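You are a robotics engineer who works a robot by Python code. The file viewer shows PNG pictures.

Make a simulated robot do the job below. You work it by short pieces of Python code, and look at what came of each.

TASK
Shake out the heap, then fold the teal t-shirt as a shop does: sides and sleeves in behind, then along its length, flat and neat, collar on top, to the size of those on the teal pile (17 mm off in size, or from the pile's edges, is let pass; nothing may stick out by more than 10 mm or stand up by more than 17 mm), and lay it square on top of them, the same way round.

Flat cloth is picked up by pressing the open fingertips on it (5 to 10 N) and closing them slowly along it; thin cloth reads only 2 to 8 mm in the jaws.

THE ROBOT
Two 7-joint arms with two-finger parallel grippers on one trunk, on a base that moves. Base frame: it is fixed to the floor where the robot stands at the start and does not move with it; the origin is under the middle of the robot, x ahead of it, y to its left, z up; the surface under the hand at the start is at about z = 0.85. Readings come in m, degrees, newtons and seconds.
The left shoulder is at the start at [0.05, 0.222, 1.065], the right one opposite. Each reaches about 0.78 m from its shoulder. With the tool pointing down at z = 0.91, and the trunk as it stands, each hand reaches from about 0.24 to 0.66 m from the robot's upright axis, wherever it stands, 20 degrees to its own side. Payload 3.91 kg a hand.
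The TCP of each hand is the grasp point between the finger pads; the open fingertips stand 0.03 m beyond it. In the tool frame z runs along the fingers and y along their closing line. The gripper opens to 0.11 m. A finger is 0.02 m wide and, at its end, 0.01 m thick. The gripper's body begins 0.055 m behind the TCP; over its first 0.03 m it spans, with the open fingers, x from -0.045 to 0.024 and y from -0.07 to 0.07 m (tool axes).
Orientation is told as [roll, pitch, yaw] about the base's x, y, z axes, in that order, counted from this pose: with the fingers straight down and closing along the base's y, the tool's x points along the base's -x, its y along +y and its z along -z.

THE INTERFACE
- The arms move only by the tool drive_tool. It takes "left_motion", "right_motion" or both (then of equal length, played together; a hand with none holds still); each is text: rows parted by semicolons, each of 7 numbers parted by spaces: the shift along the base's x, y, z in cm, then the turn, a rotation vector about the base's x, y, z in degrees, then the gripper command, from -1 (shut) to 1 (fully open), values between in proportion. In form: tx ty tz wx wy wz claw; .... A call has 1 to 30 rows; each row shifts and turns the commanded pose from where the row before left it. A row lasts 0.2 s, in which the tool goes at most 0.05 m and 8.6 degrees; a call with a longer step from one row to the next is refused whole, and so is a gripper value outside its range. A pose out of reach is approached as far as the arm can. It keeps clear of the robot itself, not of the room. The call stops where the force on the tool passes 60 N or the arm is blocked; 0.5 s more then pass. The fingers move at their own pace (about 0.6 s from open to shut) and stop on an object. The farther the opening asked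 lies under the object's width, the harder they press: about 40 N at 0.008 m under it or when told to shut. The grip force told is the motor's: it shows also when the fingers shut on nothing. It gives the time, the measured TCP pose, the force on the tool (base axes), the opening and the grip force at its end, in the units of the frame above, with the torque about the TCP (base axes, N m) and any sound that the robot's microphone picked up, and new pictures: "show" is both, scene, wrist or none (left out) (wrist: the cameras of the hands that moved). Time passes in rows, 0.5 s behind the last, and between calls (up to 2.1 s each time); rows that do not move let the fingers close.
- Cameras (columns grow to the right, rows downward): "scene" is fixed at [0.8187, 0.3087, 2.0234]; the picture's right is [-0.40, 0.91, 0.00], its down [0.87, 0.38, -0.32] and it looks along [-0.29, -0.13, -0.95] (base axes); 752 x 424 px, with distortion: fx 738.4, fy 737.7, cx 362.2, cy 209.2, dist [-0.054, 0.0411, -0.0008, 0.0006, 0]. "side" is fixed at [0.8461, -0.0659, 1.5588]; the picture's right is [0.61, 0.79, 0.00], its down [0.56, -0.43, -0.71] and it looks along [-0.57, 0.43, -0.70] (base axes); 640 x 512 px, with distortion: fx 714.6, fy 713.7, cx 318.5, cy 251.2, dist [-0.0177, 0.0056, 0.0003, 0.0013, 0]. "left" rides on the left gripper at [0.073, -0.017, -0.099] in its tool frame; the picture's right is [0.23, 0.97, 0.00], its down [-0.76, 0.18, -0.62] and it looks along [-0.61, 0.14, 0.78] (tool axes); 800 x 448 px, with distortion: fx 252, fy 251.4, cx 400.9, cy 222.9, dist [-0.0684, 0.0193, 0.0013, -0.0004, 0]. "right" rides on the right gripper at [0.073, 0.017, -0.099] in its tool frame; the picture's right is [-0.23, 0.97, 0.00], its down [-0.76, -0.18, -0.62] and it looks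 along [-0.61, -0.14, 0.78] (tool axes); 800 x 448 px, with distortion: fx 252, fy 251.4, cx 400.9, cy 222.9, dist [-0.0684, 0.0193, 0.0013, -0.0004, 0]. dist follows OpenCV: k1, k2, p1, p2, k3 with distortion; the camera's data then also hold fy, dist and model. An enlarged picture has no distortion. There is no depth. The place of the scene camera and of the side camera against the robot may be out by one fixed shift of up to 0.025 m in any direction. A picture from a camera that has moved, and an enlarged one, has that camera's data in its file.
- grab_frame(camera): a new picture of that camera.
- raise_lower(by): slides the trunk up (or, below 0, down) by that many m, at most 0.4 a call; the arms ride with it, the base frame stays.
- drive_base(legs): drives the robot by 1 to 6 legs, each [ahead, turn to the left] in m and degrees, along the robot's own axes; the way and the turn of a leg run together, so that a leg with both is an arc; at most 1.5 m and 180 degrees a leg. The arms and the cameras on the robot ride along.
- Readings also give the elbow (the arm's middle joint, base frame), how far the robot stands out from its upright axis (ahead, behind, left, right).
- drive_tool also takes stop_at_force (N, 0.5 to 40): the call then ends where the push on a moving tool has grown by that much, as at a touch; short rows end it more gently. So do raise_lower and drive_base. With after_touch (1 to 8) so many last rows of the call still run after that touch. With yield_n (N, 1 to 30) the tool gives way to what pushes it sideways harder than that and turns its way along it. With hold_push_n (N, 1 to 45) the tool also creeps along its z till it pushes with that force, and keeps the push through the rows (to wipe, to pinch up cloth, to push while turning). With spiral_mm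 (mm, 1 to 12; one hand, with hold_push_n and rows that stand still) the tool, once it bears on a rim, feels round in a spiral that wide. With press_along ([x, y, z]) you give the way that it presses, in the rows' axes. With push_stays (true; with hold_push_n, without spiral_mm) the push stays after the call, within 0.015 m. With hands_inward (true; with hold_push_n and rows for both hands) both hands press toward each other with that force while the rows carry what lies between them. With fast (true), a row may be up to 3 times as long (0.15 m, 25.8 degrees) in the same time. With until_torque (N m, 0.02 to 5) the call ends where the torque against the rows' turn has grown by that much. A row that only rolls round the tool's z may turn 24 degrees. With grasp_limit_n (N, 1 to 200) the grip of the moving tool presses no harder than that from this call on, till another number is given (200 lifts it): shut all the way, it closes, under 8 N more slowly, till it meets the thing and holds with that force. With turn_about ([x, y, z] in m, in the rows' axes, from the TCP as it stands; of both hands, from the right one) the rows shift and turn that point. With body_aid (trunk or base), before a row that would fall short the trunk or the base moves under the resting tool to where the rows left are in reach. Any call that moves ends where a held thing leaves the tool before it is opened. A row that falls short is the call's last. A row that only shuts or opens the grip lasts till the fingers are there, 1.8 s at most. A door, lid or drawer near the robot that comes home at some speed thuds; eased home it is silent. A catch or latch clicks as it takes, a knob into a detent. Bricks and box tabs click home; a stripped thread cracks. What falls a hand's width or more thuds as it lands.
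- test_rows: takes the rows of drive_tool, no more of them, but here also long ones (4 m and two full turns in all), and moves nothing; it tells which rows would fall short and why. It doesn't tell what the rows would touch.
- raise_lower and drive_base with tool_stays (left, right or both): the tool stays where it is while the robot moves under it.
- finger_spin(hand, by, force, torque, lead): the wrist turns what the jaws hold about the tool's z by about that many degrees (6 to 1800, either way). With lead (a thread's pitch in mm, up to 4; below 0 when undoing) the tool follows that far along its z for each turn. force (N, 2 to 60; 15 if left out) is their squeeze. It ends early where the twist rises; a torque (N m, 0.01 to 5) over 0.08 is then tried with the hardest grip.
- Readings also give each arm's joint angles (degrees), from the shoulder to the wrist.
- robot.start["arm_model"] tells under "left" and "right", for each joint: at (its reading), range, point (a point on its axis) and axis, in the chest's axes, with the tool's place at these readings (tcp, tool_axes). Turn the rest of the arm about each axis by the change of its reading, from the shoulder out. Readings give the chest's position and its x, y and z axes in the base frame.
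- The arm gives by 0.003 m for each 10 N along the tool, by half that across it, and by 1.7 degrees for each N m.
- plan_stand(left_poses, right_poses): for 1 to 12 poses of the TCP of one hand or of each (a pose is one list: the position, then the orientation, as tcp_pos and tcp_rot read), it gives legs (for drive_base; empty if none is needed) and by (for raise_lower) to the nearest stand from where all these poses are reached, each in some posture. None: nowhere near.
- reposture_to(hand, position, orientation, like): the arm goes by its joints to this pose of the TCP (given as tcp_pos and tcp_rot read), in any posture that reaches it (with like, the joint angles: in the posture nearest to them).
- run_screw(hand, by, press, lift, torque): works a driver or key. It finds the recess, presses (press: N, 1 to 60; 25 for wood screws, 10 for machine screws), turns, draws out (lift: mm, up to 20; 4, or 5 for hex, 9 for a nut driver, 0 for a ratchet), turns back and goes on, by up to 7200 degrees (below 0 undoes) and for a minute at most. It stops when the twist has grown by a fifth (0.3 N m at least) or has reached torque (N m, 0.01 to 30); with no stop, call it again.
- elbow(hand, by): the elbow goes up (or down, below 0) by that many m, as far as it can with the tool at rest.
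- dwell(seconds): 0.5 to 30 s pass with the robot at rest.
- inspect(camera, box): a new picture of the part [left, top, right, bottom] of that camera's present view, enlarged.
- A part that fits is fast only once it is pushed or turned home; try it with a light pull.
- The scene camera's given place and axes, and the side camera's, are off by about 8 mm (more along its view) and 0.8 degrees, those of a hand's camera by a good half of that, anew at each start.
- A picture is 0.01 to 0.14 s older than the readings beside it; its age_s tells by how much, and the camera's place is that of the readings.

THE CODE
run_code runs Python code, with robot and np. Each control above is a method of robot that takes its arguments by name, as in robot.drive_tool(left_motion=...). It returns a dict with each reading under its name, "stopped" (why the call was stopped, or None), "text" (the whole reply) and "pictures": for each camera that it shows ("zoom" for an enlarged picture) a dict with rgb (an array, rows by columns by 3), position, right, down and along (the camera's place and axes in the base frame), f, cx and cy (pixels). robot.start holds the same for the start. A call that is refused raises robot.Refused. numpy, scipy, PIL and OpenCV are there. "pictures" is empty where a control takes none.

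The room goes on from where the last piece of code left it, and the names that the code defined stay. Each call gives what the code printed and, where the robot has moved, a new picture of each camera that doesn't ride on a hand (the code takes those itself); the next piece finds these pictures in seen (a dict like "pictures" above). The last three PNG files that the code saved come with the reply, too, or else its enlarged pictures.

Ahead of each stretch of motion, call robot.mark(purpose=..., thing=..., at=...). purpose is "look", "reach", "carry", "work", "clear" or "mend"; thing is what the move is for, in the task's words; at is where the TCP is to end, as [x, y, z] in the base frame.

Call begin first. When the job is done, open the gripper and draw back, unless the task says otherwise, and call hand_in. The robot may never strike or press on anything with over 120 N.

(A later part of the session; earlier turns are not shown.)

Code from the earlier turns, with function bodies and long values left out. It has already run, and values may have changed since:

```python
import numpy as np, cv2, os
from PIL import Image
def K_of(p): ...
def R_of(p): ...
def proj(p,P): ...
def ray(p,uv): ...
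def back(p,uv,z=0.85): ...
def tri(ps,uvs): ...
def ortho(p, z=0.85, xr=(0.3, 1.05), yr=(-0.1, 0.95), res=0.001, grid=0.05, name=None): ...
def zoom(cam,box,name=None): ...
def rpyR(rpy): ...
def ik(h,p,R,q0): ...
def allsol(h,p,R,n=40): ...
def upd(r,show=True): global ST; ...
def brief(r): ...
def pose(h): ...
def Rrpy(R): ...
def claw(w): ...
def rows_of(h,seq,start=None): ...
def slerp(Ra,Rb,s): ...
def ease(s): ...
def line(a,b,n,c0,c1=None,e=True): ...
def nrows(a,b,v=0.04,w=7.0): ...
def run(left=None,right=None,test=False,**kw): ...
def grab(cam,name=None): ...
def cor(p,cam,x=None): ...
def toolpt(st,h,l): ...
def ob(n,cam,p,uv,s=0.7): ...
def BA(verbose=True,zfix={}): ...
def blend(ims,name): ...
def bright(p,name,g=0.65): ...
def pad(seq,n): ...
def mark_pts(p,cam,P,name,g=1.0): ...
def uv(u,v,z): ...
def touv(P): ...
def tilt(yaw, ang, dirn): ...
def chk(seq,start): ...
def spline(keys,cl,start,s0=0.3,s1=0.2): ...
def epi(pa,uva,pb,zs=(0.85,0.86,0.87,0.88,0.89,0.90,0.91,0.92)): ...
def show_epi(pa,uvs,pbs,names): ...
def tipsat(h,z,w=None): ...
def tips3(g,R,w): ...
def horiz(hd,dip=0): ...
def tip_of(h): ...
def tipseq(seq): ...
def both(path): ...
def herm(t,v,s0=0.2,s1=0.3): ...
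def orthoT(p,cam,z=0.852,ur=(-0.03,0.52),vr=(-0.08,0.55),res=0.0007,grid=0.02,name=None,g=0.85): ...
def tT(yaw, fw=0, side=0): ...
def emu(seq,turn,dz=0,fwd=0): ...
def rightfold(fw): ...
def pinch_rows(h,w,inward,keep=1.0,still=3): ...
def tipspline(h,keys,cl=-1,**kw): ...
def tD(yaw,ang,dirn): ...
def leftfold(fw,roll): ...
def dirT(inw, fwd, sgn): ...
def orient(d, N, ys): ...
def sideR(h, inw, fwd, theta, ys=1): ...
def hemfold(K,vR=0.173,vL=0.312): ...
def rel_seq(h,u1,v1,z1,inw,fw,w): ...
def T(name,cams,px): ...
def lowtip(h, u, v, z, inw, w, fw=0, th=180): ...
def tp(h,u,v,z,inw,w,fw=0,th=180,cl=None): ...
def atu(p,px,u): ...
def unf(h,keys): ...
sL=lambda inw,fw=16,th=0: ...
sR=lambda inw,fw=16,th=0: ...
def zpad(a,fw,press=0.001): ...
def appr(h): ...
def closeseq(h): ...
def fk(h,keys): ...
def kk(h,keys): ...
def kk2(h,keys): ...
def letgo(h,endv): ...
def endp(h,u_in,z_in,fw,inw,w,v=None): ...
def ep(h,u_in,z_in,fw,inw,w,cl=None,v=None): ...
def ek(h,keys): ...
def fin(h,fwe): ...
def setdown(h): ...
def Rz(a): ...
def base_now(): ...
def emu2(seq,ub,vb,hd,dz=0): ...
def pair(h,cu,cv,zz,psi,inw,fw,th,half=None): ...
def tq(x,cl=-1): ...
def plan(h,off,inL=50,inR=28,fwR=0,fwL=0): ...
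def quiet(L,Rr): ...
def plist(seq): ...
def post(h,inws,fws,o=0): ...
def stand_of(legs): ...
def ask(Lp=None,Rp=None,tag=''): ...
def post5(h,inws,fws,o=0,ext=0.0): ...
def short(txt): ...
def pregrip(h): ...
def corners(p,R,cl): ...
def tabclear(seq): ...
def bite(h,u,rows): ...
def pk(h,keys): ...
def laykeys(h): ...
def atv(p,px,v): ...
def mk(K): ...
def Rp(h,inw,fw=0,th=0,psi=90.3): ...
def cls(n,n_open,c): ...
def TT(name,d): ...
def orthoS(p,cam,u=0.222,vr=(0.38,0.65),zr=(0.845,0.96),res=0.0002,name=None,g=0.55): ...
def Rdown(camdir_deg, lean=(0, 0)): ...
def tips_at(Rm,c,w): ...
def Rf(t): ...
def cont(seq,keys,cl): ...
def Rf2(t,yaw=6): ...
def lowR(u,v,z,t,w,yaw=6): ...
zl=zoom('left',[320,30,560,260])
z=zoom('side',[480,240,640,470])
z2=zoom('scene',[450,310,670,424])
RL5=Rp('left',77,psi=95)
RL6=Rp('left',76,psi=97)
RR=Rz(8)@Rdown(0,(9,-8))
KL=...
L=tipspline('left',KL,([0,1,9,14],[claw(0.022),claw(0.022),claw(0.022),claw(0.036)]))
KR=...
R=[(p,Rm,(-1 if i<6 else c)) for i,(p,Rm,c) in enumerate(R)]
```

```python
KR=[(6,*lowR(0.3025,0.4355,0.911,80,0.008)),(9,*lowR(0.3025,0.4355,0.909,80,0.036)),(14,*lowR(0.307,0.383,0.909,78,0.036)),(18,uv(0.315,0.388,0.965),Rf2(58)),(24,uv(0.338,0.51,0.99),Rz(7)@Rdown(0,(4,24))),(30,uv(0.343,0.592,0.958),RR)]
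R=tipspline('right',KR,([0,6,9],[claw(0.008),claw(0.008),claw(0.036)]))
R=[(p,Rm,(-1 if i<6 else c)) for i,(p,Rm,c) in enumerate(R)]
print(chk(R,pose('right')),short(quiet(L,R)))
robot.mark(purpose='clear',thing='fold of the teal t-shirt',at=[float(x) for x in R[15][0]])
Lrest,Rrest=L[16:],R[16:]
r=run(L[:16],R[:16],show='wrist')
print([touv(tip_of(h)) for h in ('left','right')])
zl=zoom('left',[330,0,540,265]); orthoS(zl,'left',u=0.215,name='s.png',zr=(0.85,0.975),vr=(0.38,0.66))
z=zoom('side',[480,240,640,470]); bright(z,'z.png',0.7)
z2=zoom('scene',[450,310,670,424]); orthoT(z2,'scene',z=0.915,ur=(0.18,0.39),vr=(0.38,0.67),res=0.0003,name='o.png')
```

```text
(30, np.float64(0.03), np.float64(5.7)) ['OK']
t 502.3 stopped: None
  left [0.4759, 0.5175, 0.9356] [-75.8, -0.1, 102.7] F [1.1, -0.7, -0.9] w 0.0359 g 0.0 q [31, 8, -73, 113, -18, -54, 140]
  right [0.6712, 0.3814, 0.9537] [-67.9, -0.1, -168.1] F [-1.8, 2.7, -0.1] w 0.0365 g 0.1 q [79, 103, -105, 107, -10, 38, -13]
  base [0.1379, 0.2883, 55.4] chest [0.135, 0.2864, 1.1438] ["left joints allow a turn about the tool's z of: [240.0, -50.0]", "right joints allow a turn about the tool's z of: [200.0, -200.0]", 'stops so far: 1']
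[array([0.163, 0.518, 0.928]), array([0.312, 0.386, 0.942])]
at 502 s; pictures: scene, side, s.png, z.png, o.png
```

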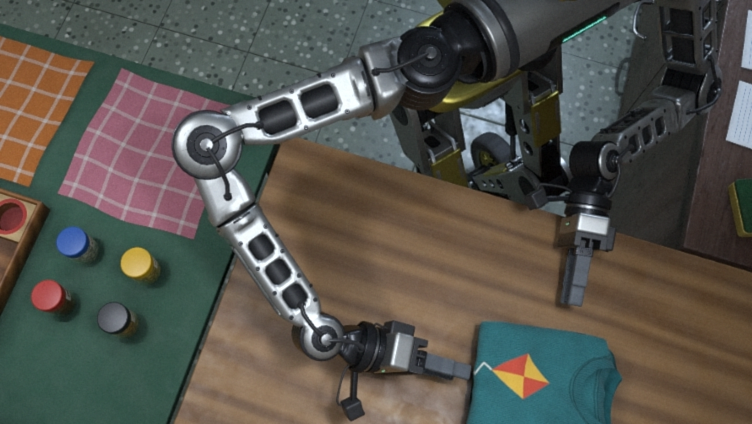

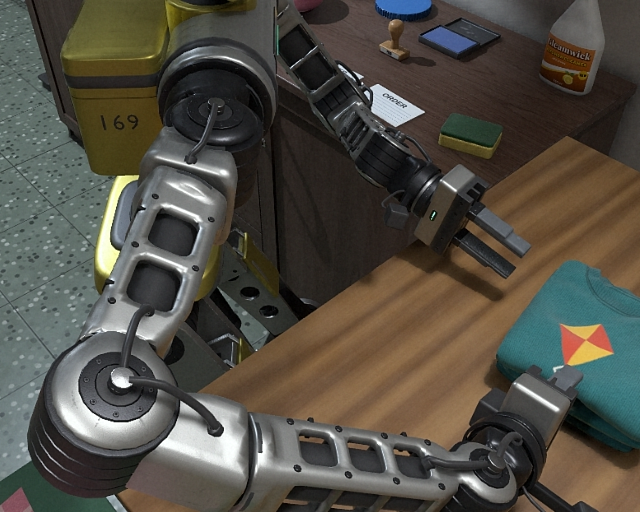

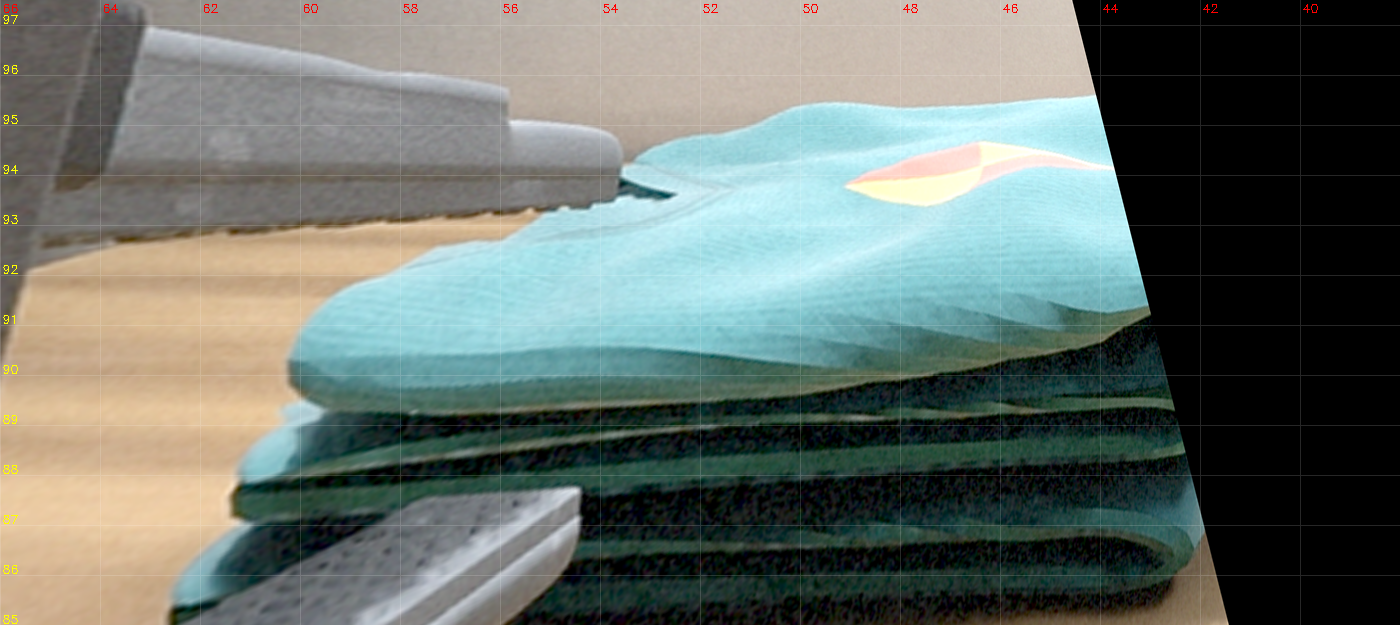

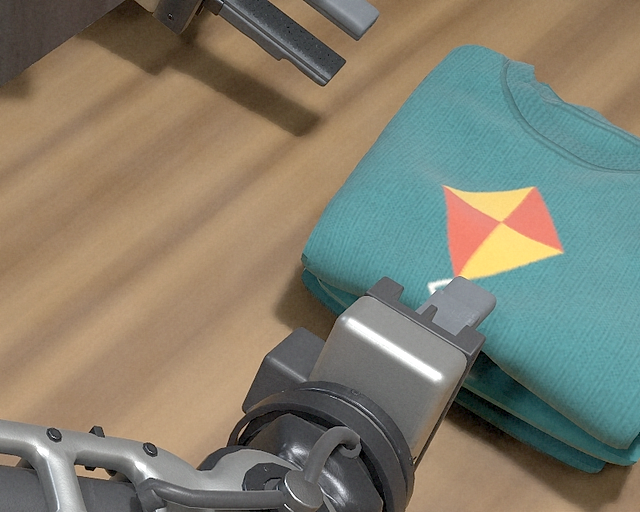

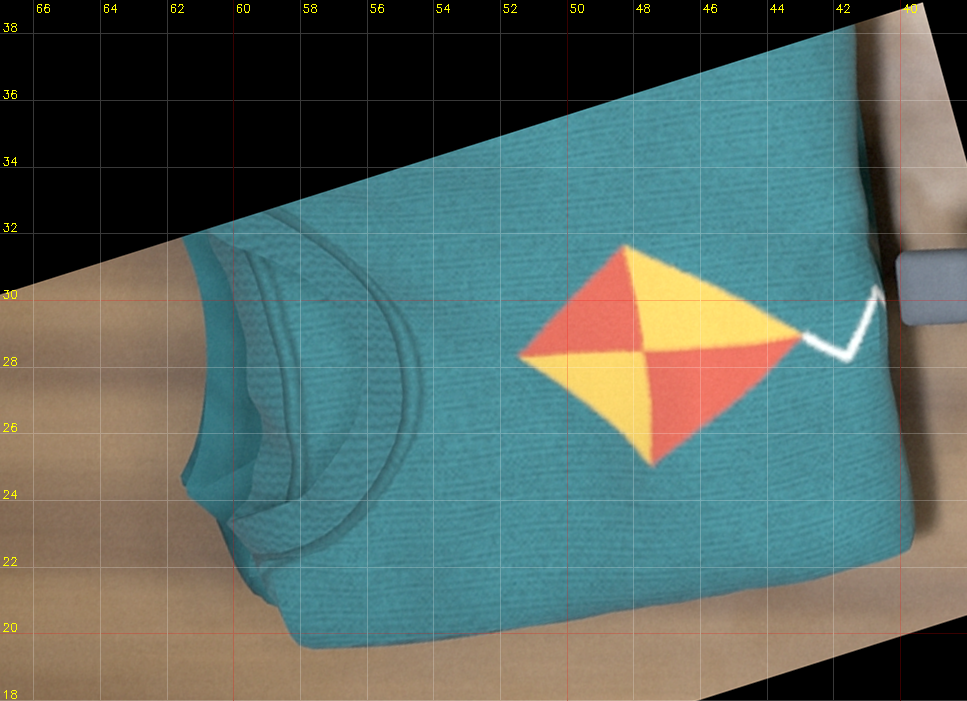

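```python
robot.mark(purpose='reach',thing='shoulders of the teal t-shirt',at=[float(x) for x in Rrest[-1][0]])
print(short(quiet(Lrest,Rrest)))
r=run(Lrest,Rrest,show='wrist')
print([touv(tip_of(h)) for h in ('left','right')])
zl=zoom('left',[330,0,560,250]); orthoS(zl,'left',u=0.20,name='s.png',vr=(0.48,0.64),zr=(0.86,0.96),res=0.00015)
zr=zoom('right',[300,60,540,250]); bright(zr,'zr.png',0.55)
orthoT(r['pictures']['right'],'right',z=0.91,ur=(0.24,0.44),vr=(0.38,0.66),res=0.0003,name='o2.png')
print(touv(cor(zr,'right')['position']),touv(cor(zl,'left')['position']))
```

```text
['OK']
t 505.5 stopped: None
  left [0.4792, 0.5682, 0.9279] [-76.3, -0.2, 103.3] F [-1.2, -2.6, -0.7] w 0.0359 g 0.1 q [34, 13, -70, 110, -13, -47, 141]
  right [0.6698, 0.6194, 0.987] [8.0, 8.8, -165.4] F [-1.1, 1.1, 1.7] w 0.0365 g 0.1 q [90, 29, -83, 61, -105, 101, 72]
  base [0.1379, 0.2883, 55.4] chest [0.1349, 0.2863, 1.1441] ["left joints allow a turn about the tool's z of: [360.0, -70.0]", "right joints allow a turn about the tool's z of: [100.0, -240.0]", 'stops so far: 1']
[array([0.172, 0.568, 0.921]), array([0.343, 0.592, 0.958])]
[0.398 0.603 1.099] [0.059 0.481 0.972]
at 505 s; pictures: scene, side, s.png, zr.png, o2.png
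```

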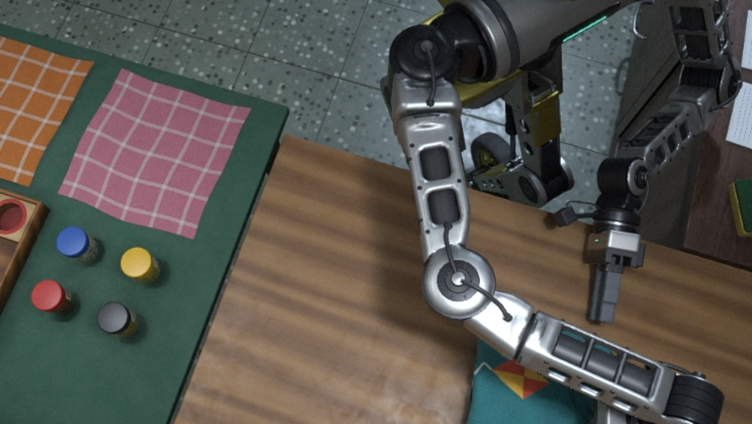

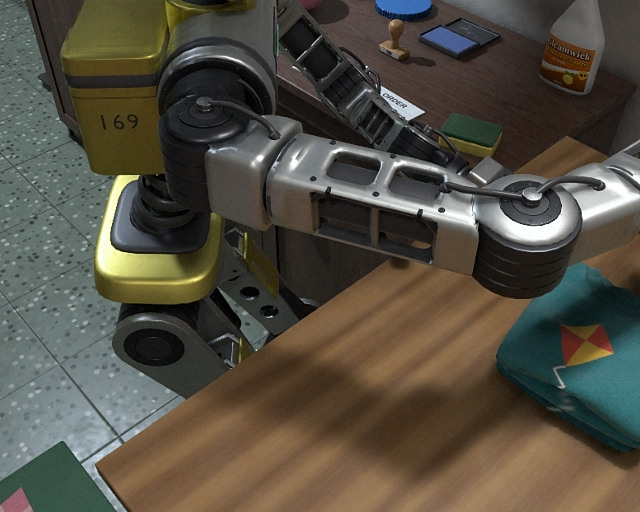

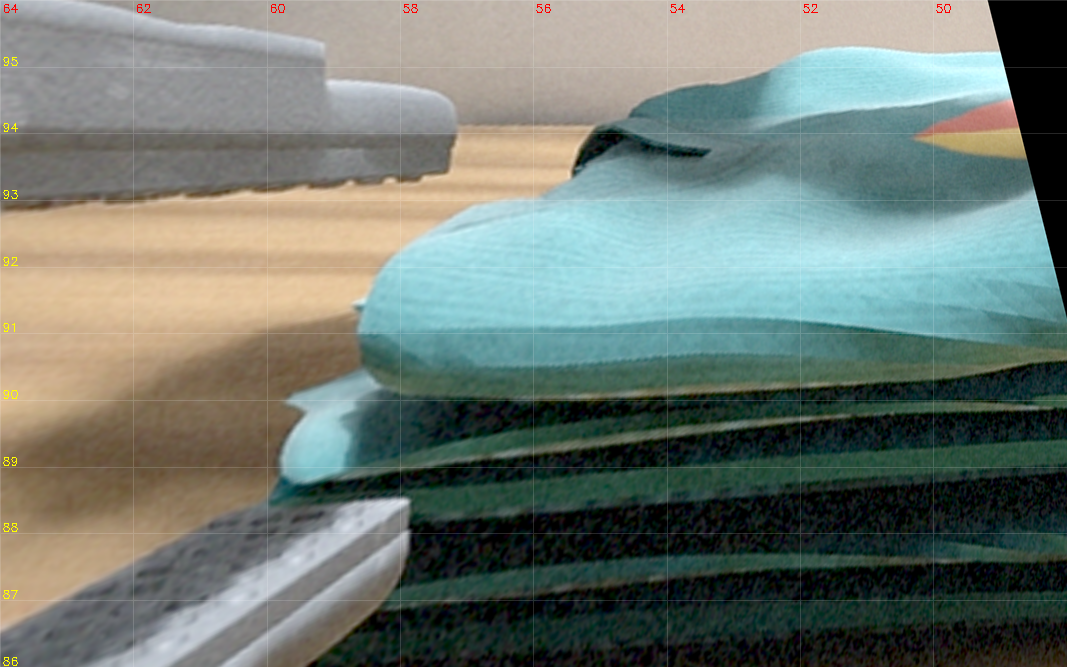

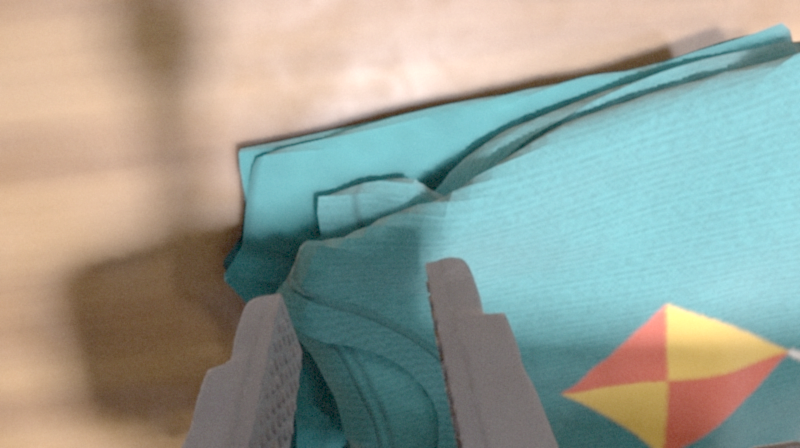

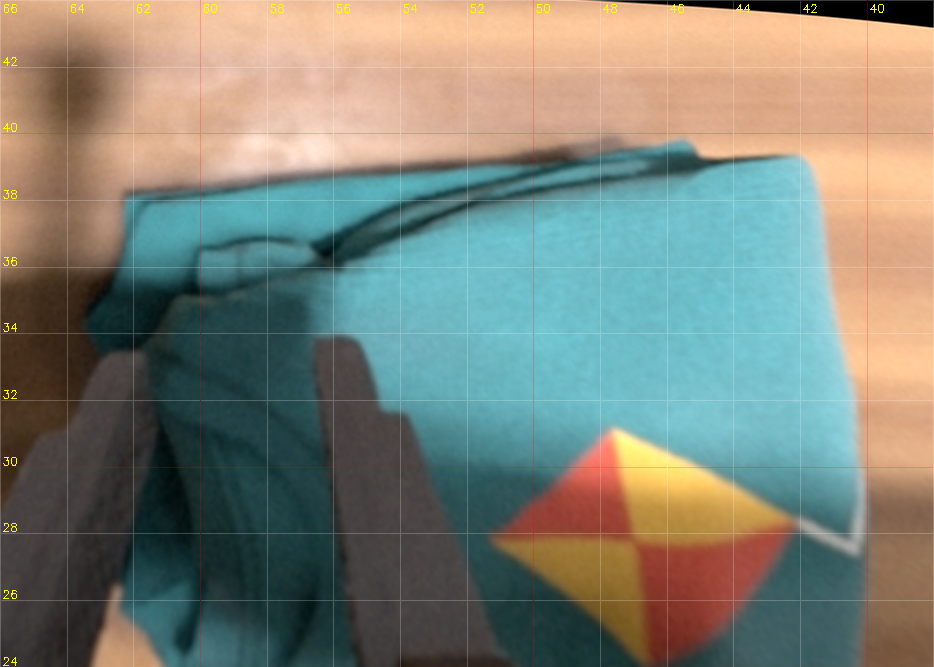

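```python
def lowL(u,v,z,w,inw=76,psi=97):
    Rm=Rp('left',inw,psi=psi); y=Rm[:,1]; y=y if y[2]>0 else -y
    return uv(u,v,z)+y*w/2,Rm
wL,wR=0.030,0.027
KL=[(3,*lowL(0.185,0.567,0.898,wL)),(7,*lowL(0.2075,0.570,0.898,wL))]
KR=[(3,uv(0.341,0.604,0.932),RR),(7,uv(0.343,0.605,0.902),RR)]
L=tipspline('left',KL,claw(wL)); R=tipspline('right',KR,claw(wR))
print(short(quiet(L,R)),tabclear(L).min())
r=run(L,R,show='none',stop_at_force=10)
print([touv(tip_of(h)) for h in ('left','right')])
zl=zoom('left',[320,40,540,260]); bright(zl,'zl.png',0.55)
zr=zoom('right',[300,90,520,250]); bright(zr,'zr.png',0.55)
```

```text
['OK'] 0.015
t 508.2 stopped: None
  left [0.5174, 0.5752, 0.9199] [-75.9, -0.1, 102.8] F [-2.9, -0.1, 2.3] w 0.0298 g 0.1 q [37, 8, -69, 100, -12, -43, 140]
  right [0.6671, 0.6326, 0.932] [7.9, 9.1, -165.4] F [0.7, -0.1, 1.0] w 0.0265 g 0.2 q [84, 26, -84, 58, -107, 95, 72]
  base [0.1379, 0.2883, 55.4] chest [0.1347, 0.2863, 1.1442] ["left joints allow a turn about the tool's z of: [360.0, -70.0]", "right joints allow a turn about the tool's z of: [100.0, -240.0]", 'stops so far: 1']
[array([0.211, 0.571, 0.913]), array([0.342, 0.605, 0.903])]
at 509 s; pictures: scene, side, zl.png, zr.png
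```

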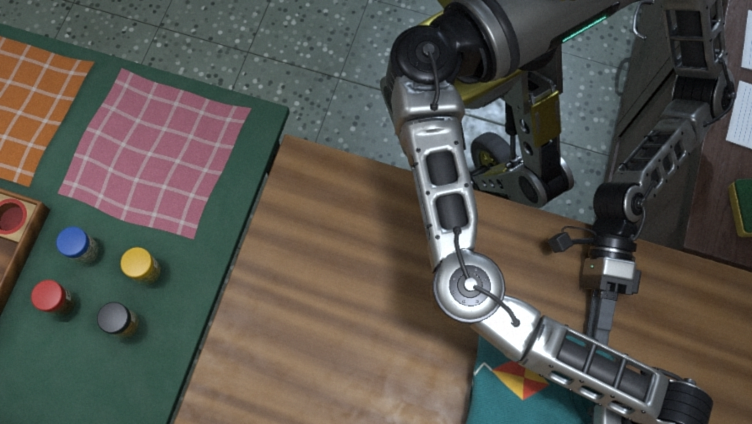

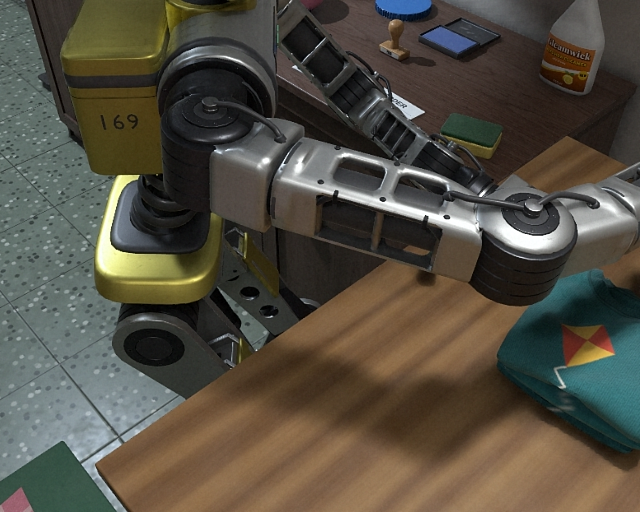

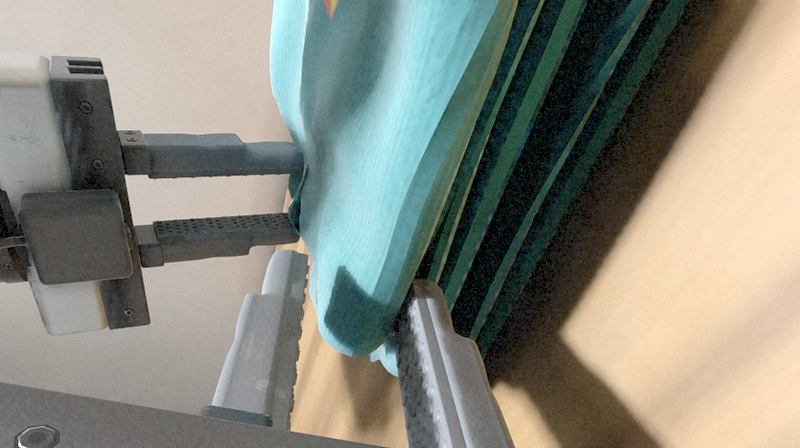

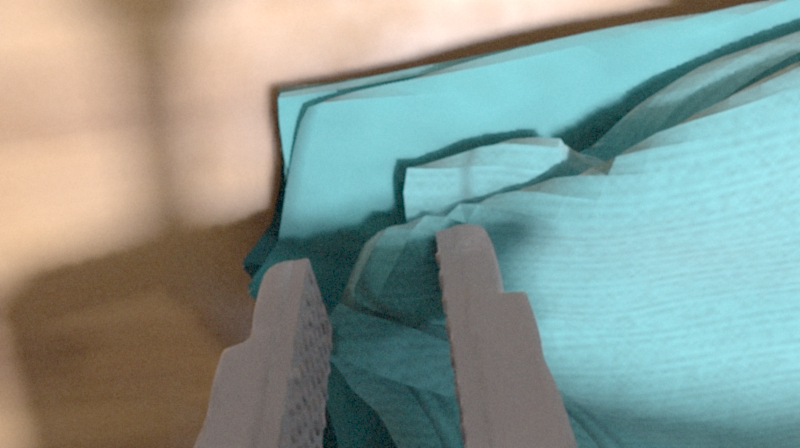

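```python
robot.mark(purpose='work',thing='draw the collar end of the teal t-shirt level with the pile',at=[float(x) for x in uv(0.195,0.592,0.924)])
KL=[(6,uv(0.212,0.571,0.909),RL6),(7,uv(0.212,0.571,0.909),RL6)]
KR=[(2,uv(0.343,0.605,0.901),RR),(7,uv(0.343,0.6055,0.9005),RR)]
L=tipspline('left',KL,([0,6,7],[claw(wL),-1,-1])); R=tipspline('right',KR,([0,1,6,7],[claw(wR),claw(wR),-1,-1]))
r=run(L,R,show='none',grasp_limit_n=15)
print([touv(tip_of(h)) for h in ('left','right')])
zl=zoom('left',[320,40,540,260]); bright(zl,'zl.png',0.55)
zr=zoom('right',[300,90,520,250]); bright(zr,'zr.png',0.55)
z=zoom('side',[480,240,640,470]); bright(z,'z.png',0.7)
```

```text
t 511.5 stopped: None
  left [0.5187, 0.5752, 0.9162] [-76.0, 0.2, 103.2] F [0.3, -0.8, -0.2] w 0.0042 g 17.1 q [37, 7, -70, 99, -13, -42, 141]
  right [0.6686, 0.6326, 0.9302] [8.0, 9.2, -165.4] F [-1.0, 0.0, 3.4] w 0.0029 g 17.4 q [84, 26, -84, 57, -107, 95, 72]
  base [0.1379, 0.2883, 55.4] chest [0.1347, 0.2863, 1.1434] ["left joints allow a turn about the tool's z of: [360.0, -60.0]", "right joints allow a turn about the tool's z of: [100.0, -240.0]", 'stops so far: 1']
[array([0.212, 0.571, 0.909]), array([0.343, 0.605, 0.901])]
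at 512 s; pictures: scene, side, zl.png, zr.png, z.png
```

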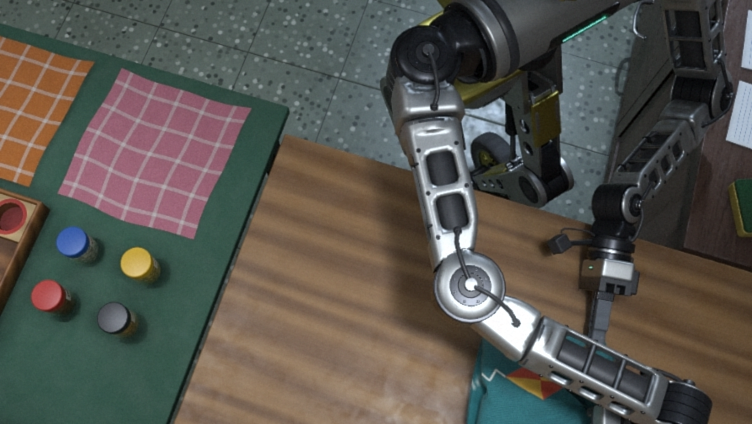

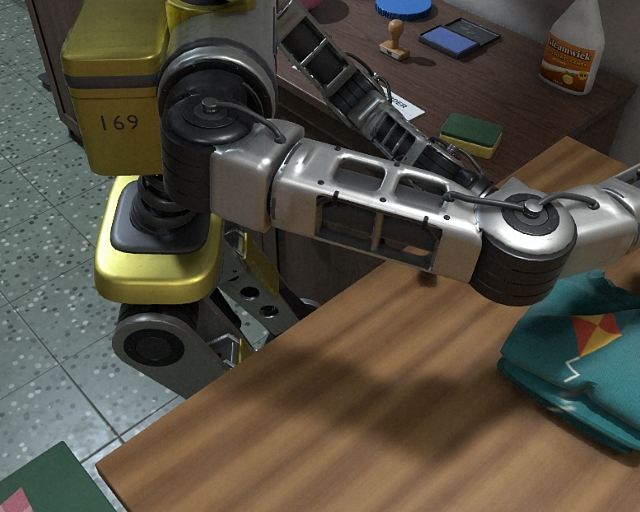

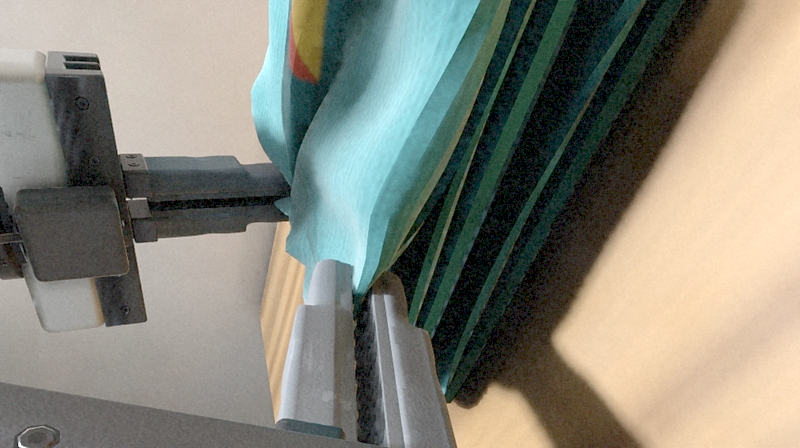

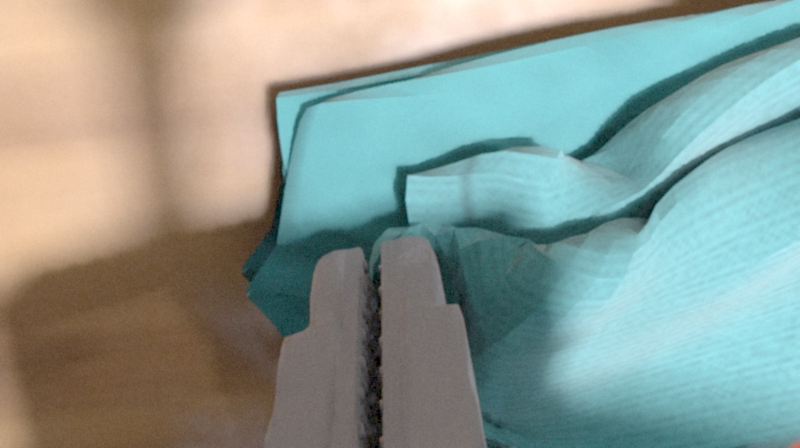

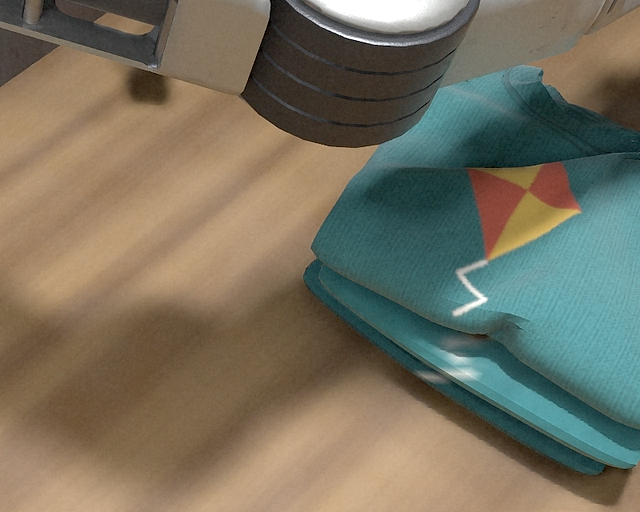

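```python
KL=[(2,uv(0.212,0.575,0.917),RL6),(7,uv(0.224,0.594,0.919),Rp('left',76,psi=95))]
KR=[(2,uv(0.345,0.6055,0.910),RR),(7,uv(0.361,0.610,0.911),RR)]
L=tipspline('left',KL,-1); R=tipspline('right',KR,-1)
print(short(quiet(L,R)))
r=run(L,R,show='wrist')
print([touv(tip_of(h)) for h in ('left','right')])
zl=zoom('left',[300,0,560,260]); bright(zl,'zl.png',0.55)
orthoT(r['pictures']['right'],'right',z=0.91,ur=(0.28,0.44),vr=(0.38,0.66),res=0.0003,name='o2.png')
z=zoom('side',[480,240,640,470]); bright(z,'z.png',0.7)
```

```text
['OK']
t 514.0 stopped: None
  left [0.5285, 0.6013, 0.9261] [-76.0, 0.2, 100.8] F [-1.1, -1.2, 0.1] w 0.0042 g 17.2 q [42, 10, -70, 96, -5, -38, 140]
  right [0.6861, 0.6399, 0.9401] [8.1, 8.6, -165.3] F [2.0, 0.4, 0.4] w 0.0029 g 17.8 q [86, 23, -84, 48, -107, 94, 66]
  base [0.1379, 0.2883, 55.4] chest [0.1348, 0.2863, 1.145] ["left joints allow a turn about the tool's z of: [360.0, -80.0]", "right joints allow a turn about the tool's z of: [110.0, -240.0]", 'stops so far: 1']
[array([0.224, 0.595, 0.919]), array([0.361, 0.611, 0.911])]
at 515 s; pictures: scene, side, zl.png, o2.png, z.png
```

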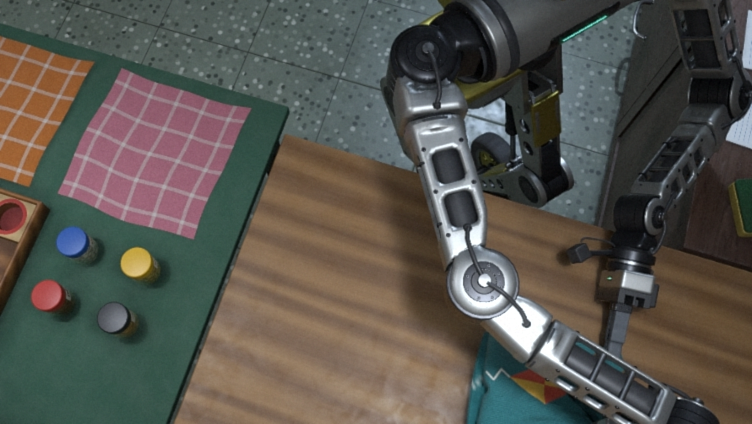

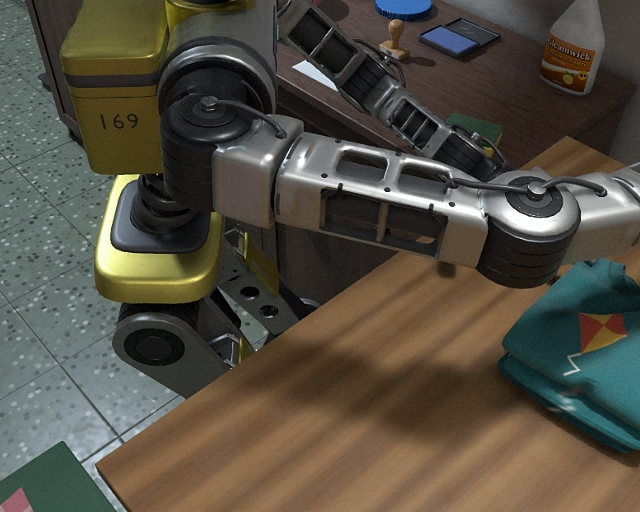

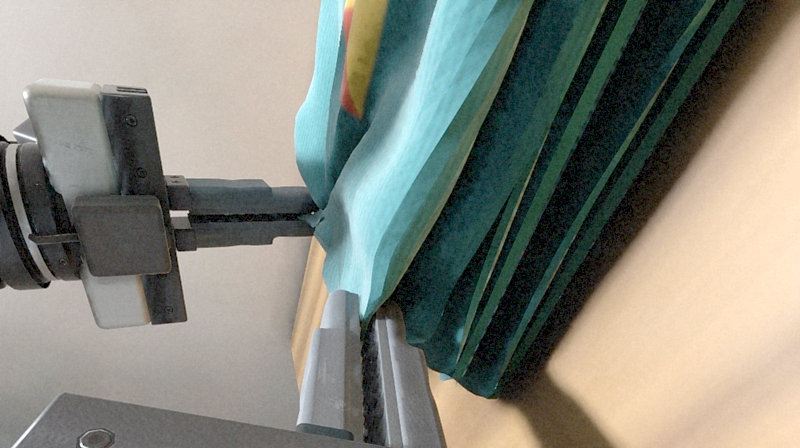

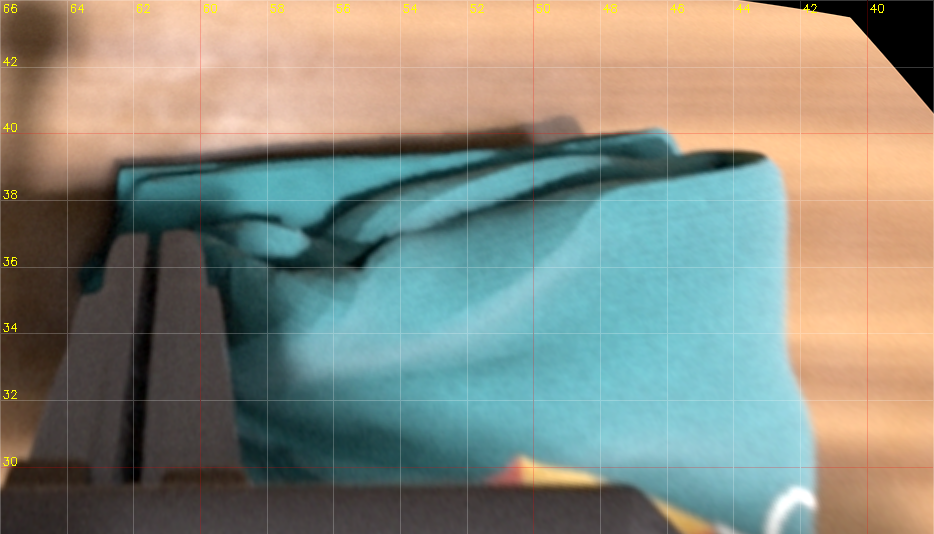

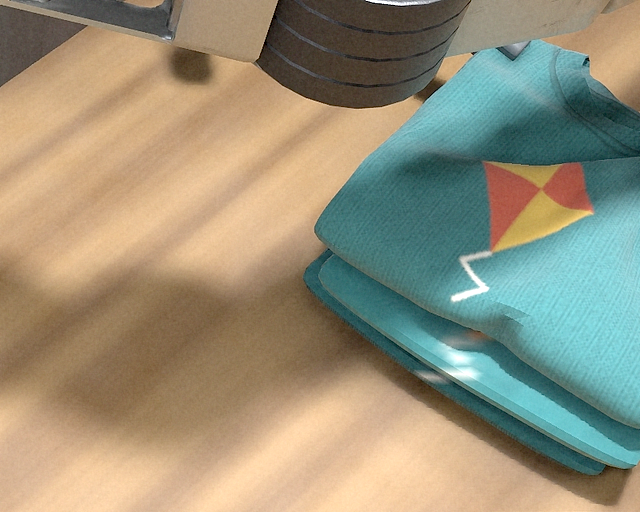

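```python
RL7=Rp('left',76,psi=95)
KL=[(2,uv(0.226,0.595,0.925),RL7),(6,uv(0.190,0.592,0.922),RL7),(9,uv(0.172,0.575,0.924),RL7),(17,uv(0.160,0.50,0.928),RL7)]
L=tipspline('left',KL,([0,1,8,12],[claw(0.024),claw(0.024),claw(0.024),claw(0.08)]))
KR=[(5,uv(0.361,0.611,0.909),RR),(8,uv(0.362,0.618,0.911),RR),(11,uv(0.362,0.620,0.935),RR),(17,uv(0.365,0.575,1.00),Rz(6)@Rdown(0,(4,0)))]
R=tipspline('right',KR,claw(0.022))
R=[(p,Rm,(-1 if i<5 else c)) for i,(p,Rm,c) in enumerate(R)]
print(chk(L,pose('left')),chk(R,pose('right')),short(quiet(L,R)),tabclear(L).min())
robot.mark(purpose='clear',thing='shoulders of the teal t-shirt',at=[float(x) for x in R[-1][0]])
r=run(L,R,show='wrist')
print([touv(tip_of(h)) for h in ('left','right')])
zl=zoom('left',[330,0,540,265]); orthoS(zl,'left',u=0.215,name='s.png',zr=(0.85,0.975),vr=(0.38,0.66))
zr=zoom('right',[290,40,620,270]); orthoT(zr,'right',z=0.912,ur=(0.18,0.44),vr=(0.38,0.66),res=0.0003,name='o2.png')
z=zoom('side',[480,240,640,470]); bright(z,'z.png',0.7)
```

```text
(17, np.float64(0.0121), np.float64(0.14)) (17, np.float64(0.0177), np.float64(1.6)) ['OK'] 0.025
t 518.5 stopped: None
  left [0.4742, 0.4998, 0.9351] [-75.9, -0.2, 101.0] F [-0.9, -0.6, -0.6] w 0.08 g 0.2 q [31, 8, -75, 114, -18, -54, 140]
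  right [0.6967, 0.6015, 1.0302] [0.2, 4.1, -168.1] F [-1.5, 1.2, -1.1] w 0.0218 g 0.1 q [92, 35, -78, 60, -99, 101, 68]
  base [0.1379, 0.2883, 55.4] chest [0.1348, 0.2865, 1.1439] ["left joints allow a turn about the tool's z of: [360.0, -50.0]", "right joints allow a turn about the tool's z of: [100.0, -240.0]", 'stops so far: 1']
[array([0.16 , 0.499, 0.928]), array([0.365, 0.575, 1.   ])]
at 518 s; pictures: scene, side, s.png, o2.png, z.png
```

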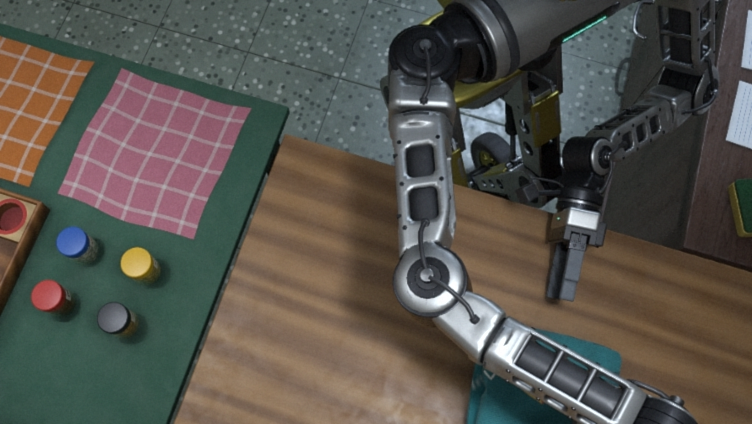

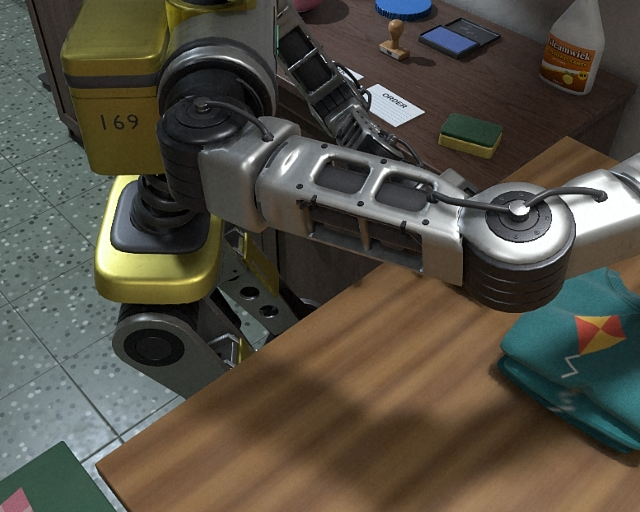

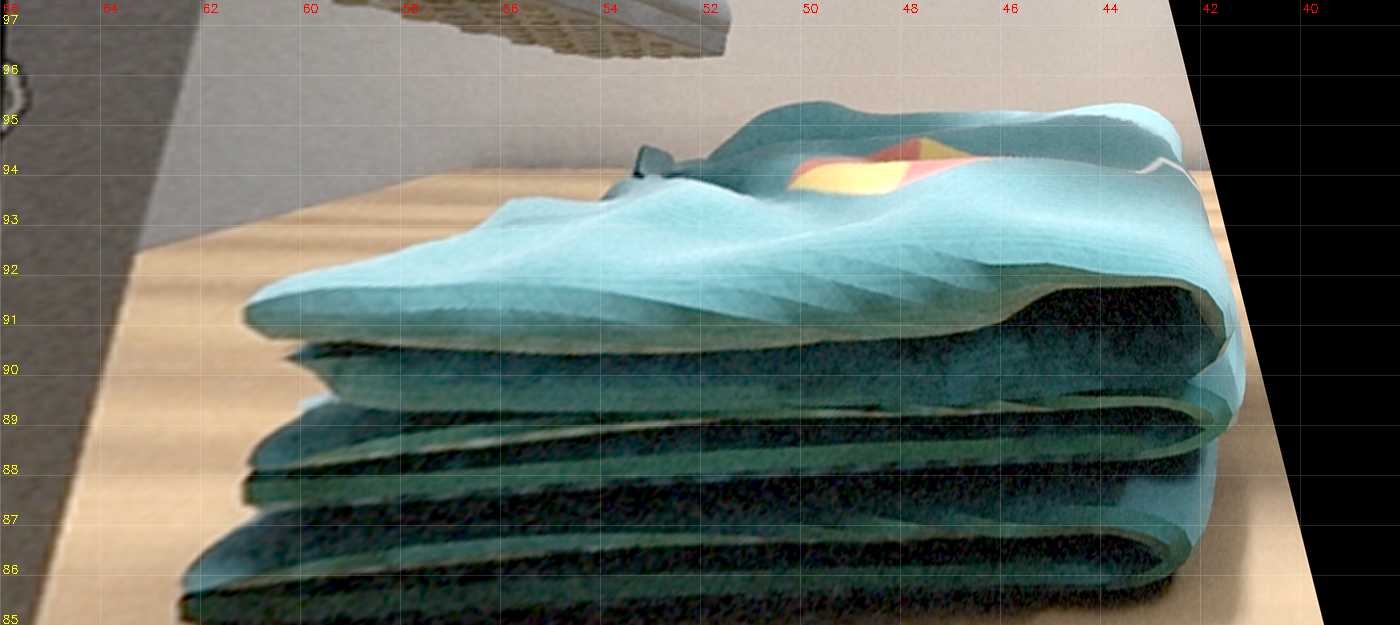

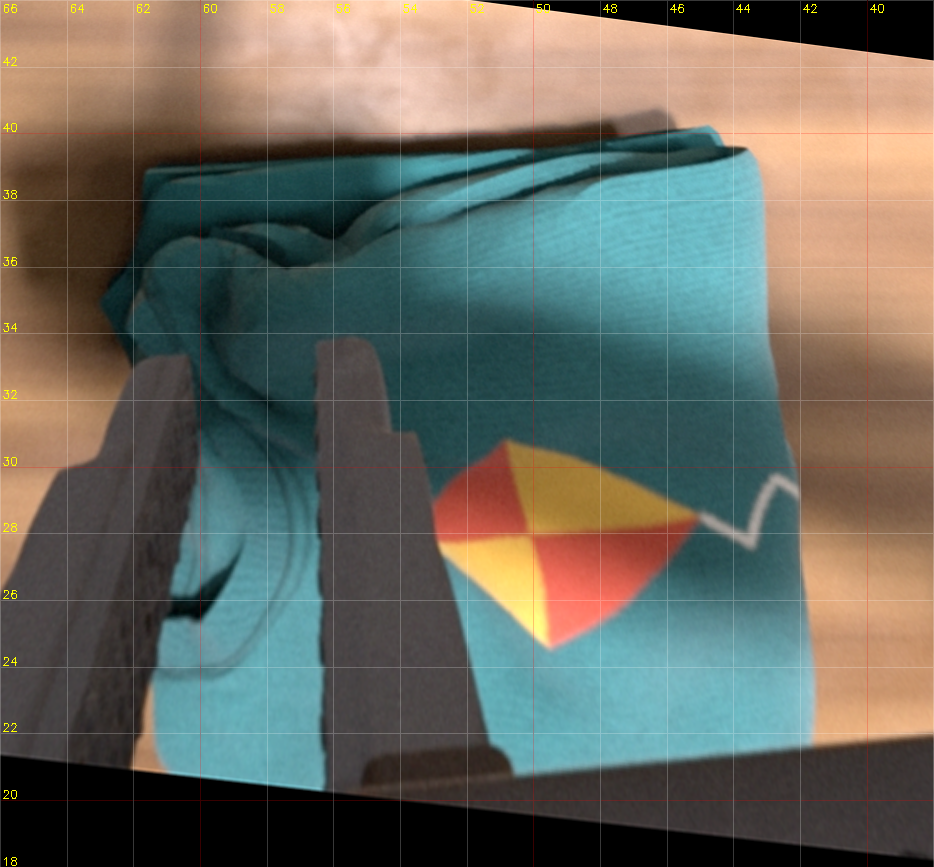

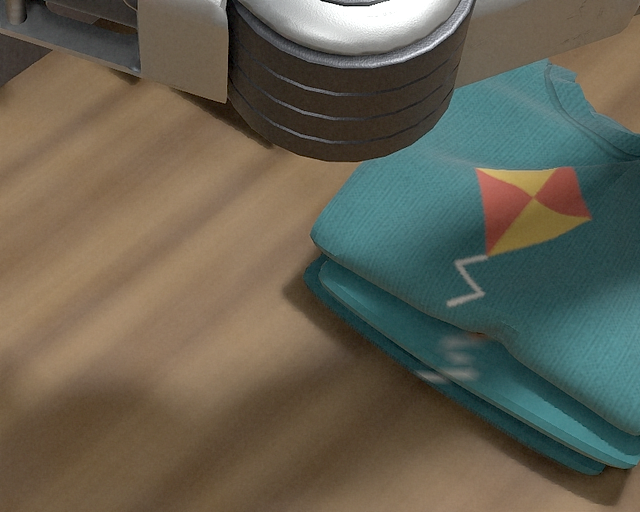

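```python
zr=zoom('right',[335,95,495,205]); bright(zr,'zr.png',0.5)
zl=zoom('left',[335,20,445,215]); 
im=zl['rgb'].astype(float)/255; im=(im/np.percentile(im,99)).clip(0,1)**0.8
Image.fromarray((np.rot90(im,-1)*255).astype(np.uint8)).save('zl.png')
z3=zoom('side',[540,255,640,440]); bright(z3,'z3.png',0.7)
print(touv(cor(zr,'right')['position']),touv(cor(zl,'left')['position']))
```

```text
[0.434 0.567 1.136] [0.044 0.417 0.98 ]
at 518 s; pictures: zr.png, zl.png, z3.png
```

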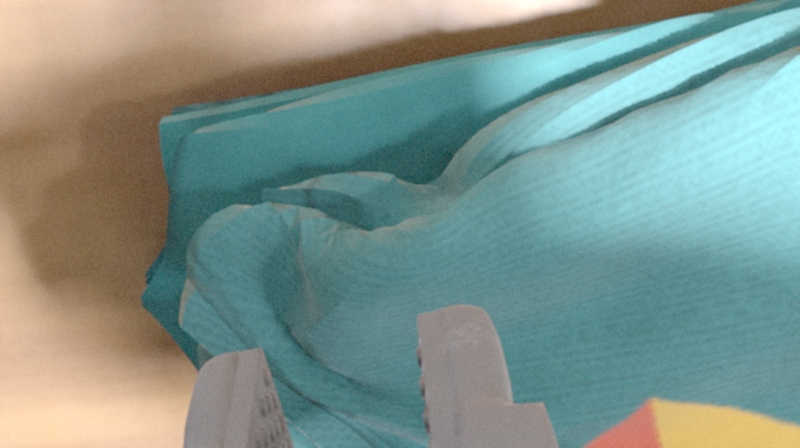

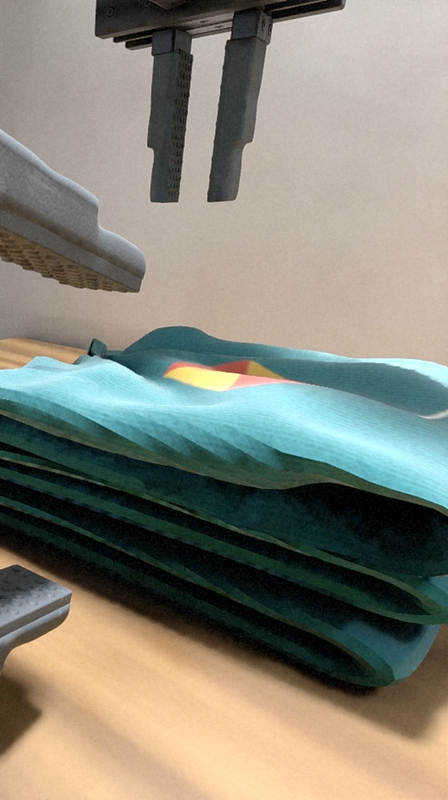

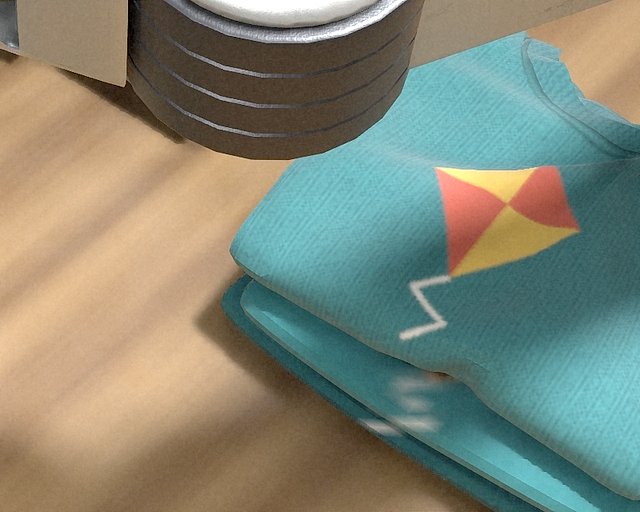

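```python
wR=0.046
Ra=Rz(17)@Rdown(0,(3,0)); Rb=Rz(10)@Rdown(0,(3,0))
KR=[(5,uv(0.353,0.535,0.945),Ra),(7,uv(0.354,0.534,0.930),Ra),(12,uv(0.364,0.535,0.911),Rz(13)@Rdown(0,(3,0))),(15,uv(0.369,0.536,0.908),Rb)]
R=tipspline('right',KR,claw(wR))
print(chk(R,pose('right')),short(quiet(None,R)))
for k in KR: print(tips_at(k[2],k[1],wR+0.01))
robot.mark(purpose='work',thing='smooth the far edge of the teal t-shirt',at=[float(x) for x in R[-1][0]])
r=run(None,R,show='none')
print(touv(tip_of('right')))
zl=zoom('left',[330,0,540,265]); orthoS(zl,'left',u=0.215,name='s.png',zr=(0.85,0.975),vr=(0.38,0.66))
pr=grab('right'); orthoT(pr,'right',z=0.91,ur=(0.28,0.44),vr=(0.38,0.66),res=0.0003,name='o2.png')
```

```text
(15, np.float64(0.0178), np.float64(2.23)) ['OK']
[[0.3448, 0.5618, 0.945], [0.3612, 0.5082, 0.945]]
[[0.3458, 0.5608, 0.93], [0.3622, 0.5072, 0.93]]
[[0.3577, 0.5623, 0.911], [0.3703, 0.5077, 0.911]]
[[0.3641, 0.5636, 0.908], [0.3739, 0.5084, 0.908]]
t 521.9 stopped: None
  left [0.4742, 0.4998, 0.9351] [-75.9, -0.2, 101.0] F [-0.5, -0.5, -0.7] w 0.08 g 0.0 q [31, 8, -75, 114, -18, -54, 140]
  right [0.7051, 0.5625, 0.9375] [-0.2, 3.0, -163.7] F [-2.1, -0.7, 2.2] w 0.0458 g 0.0 q [81, 44, -78, 71, -100, 92, 65]
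  base [0.1379, 0.2883, 55.4] chest [0.1347, 0.2863, 1.1439] ["right joints allow a turn about the tool's z of: [110.0, -230.0]", 'stops so far: 1']
[0.369 0.535 0.908]
at 524 s; pictures: scene, side, s.png, o2.png
```

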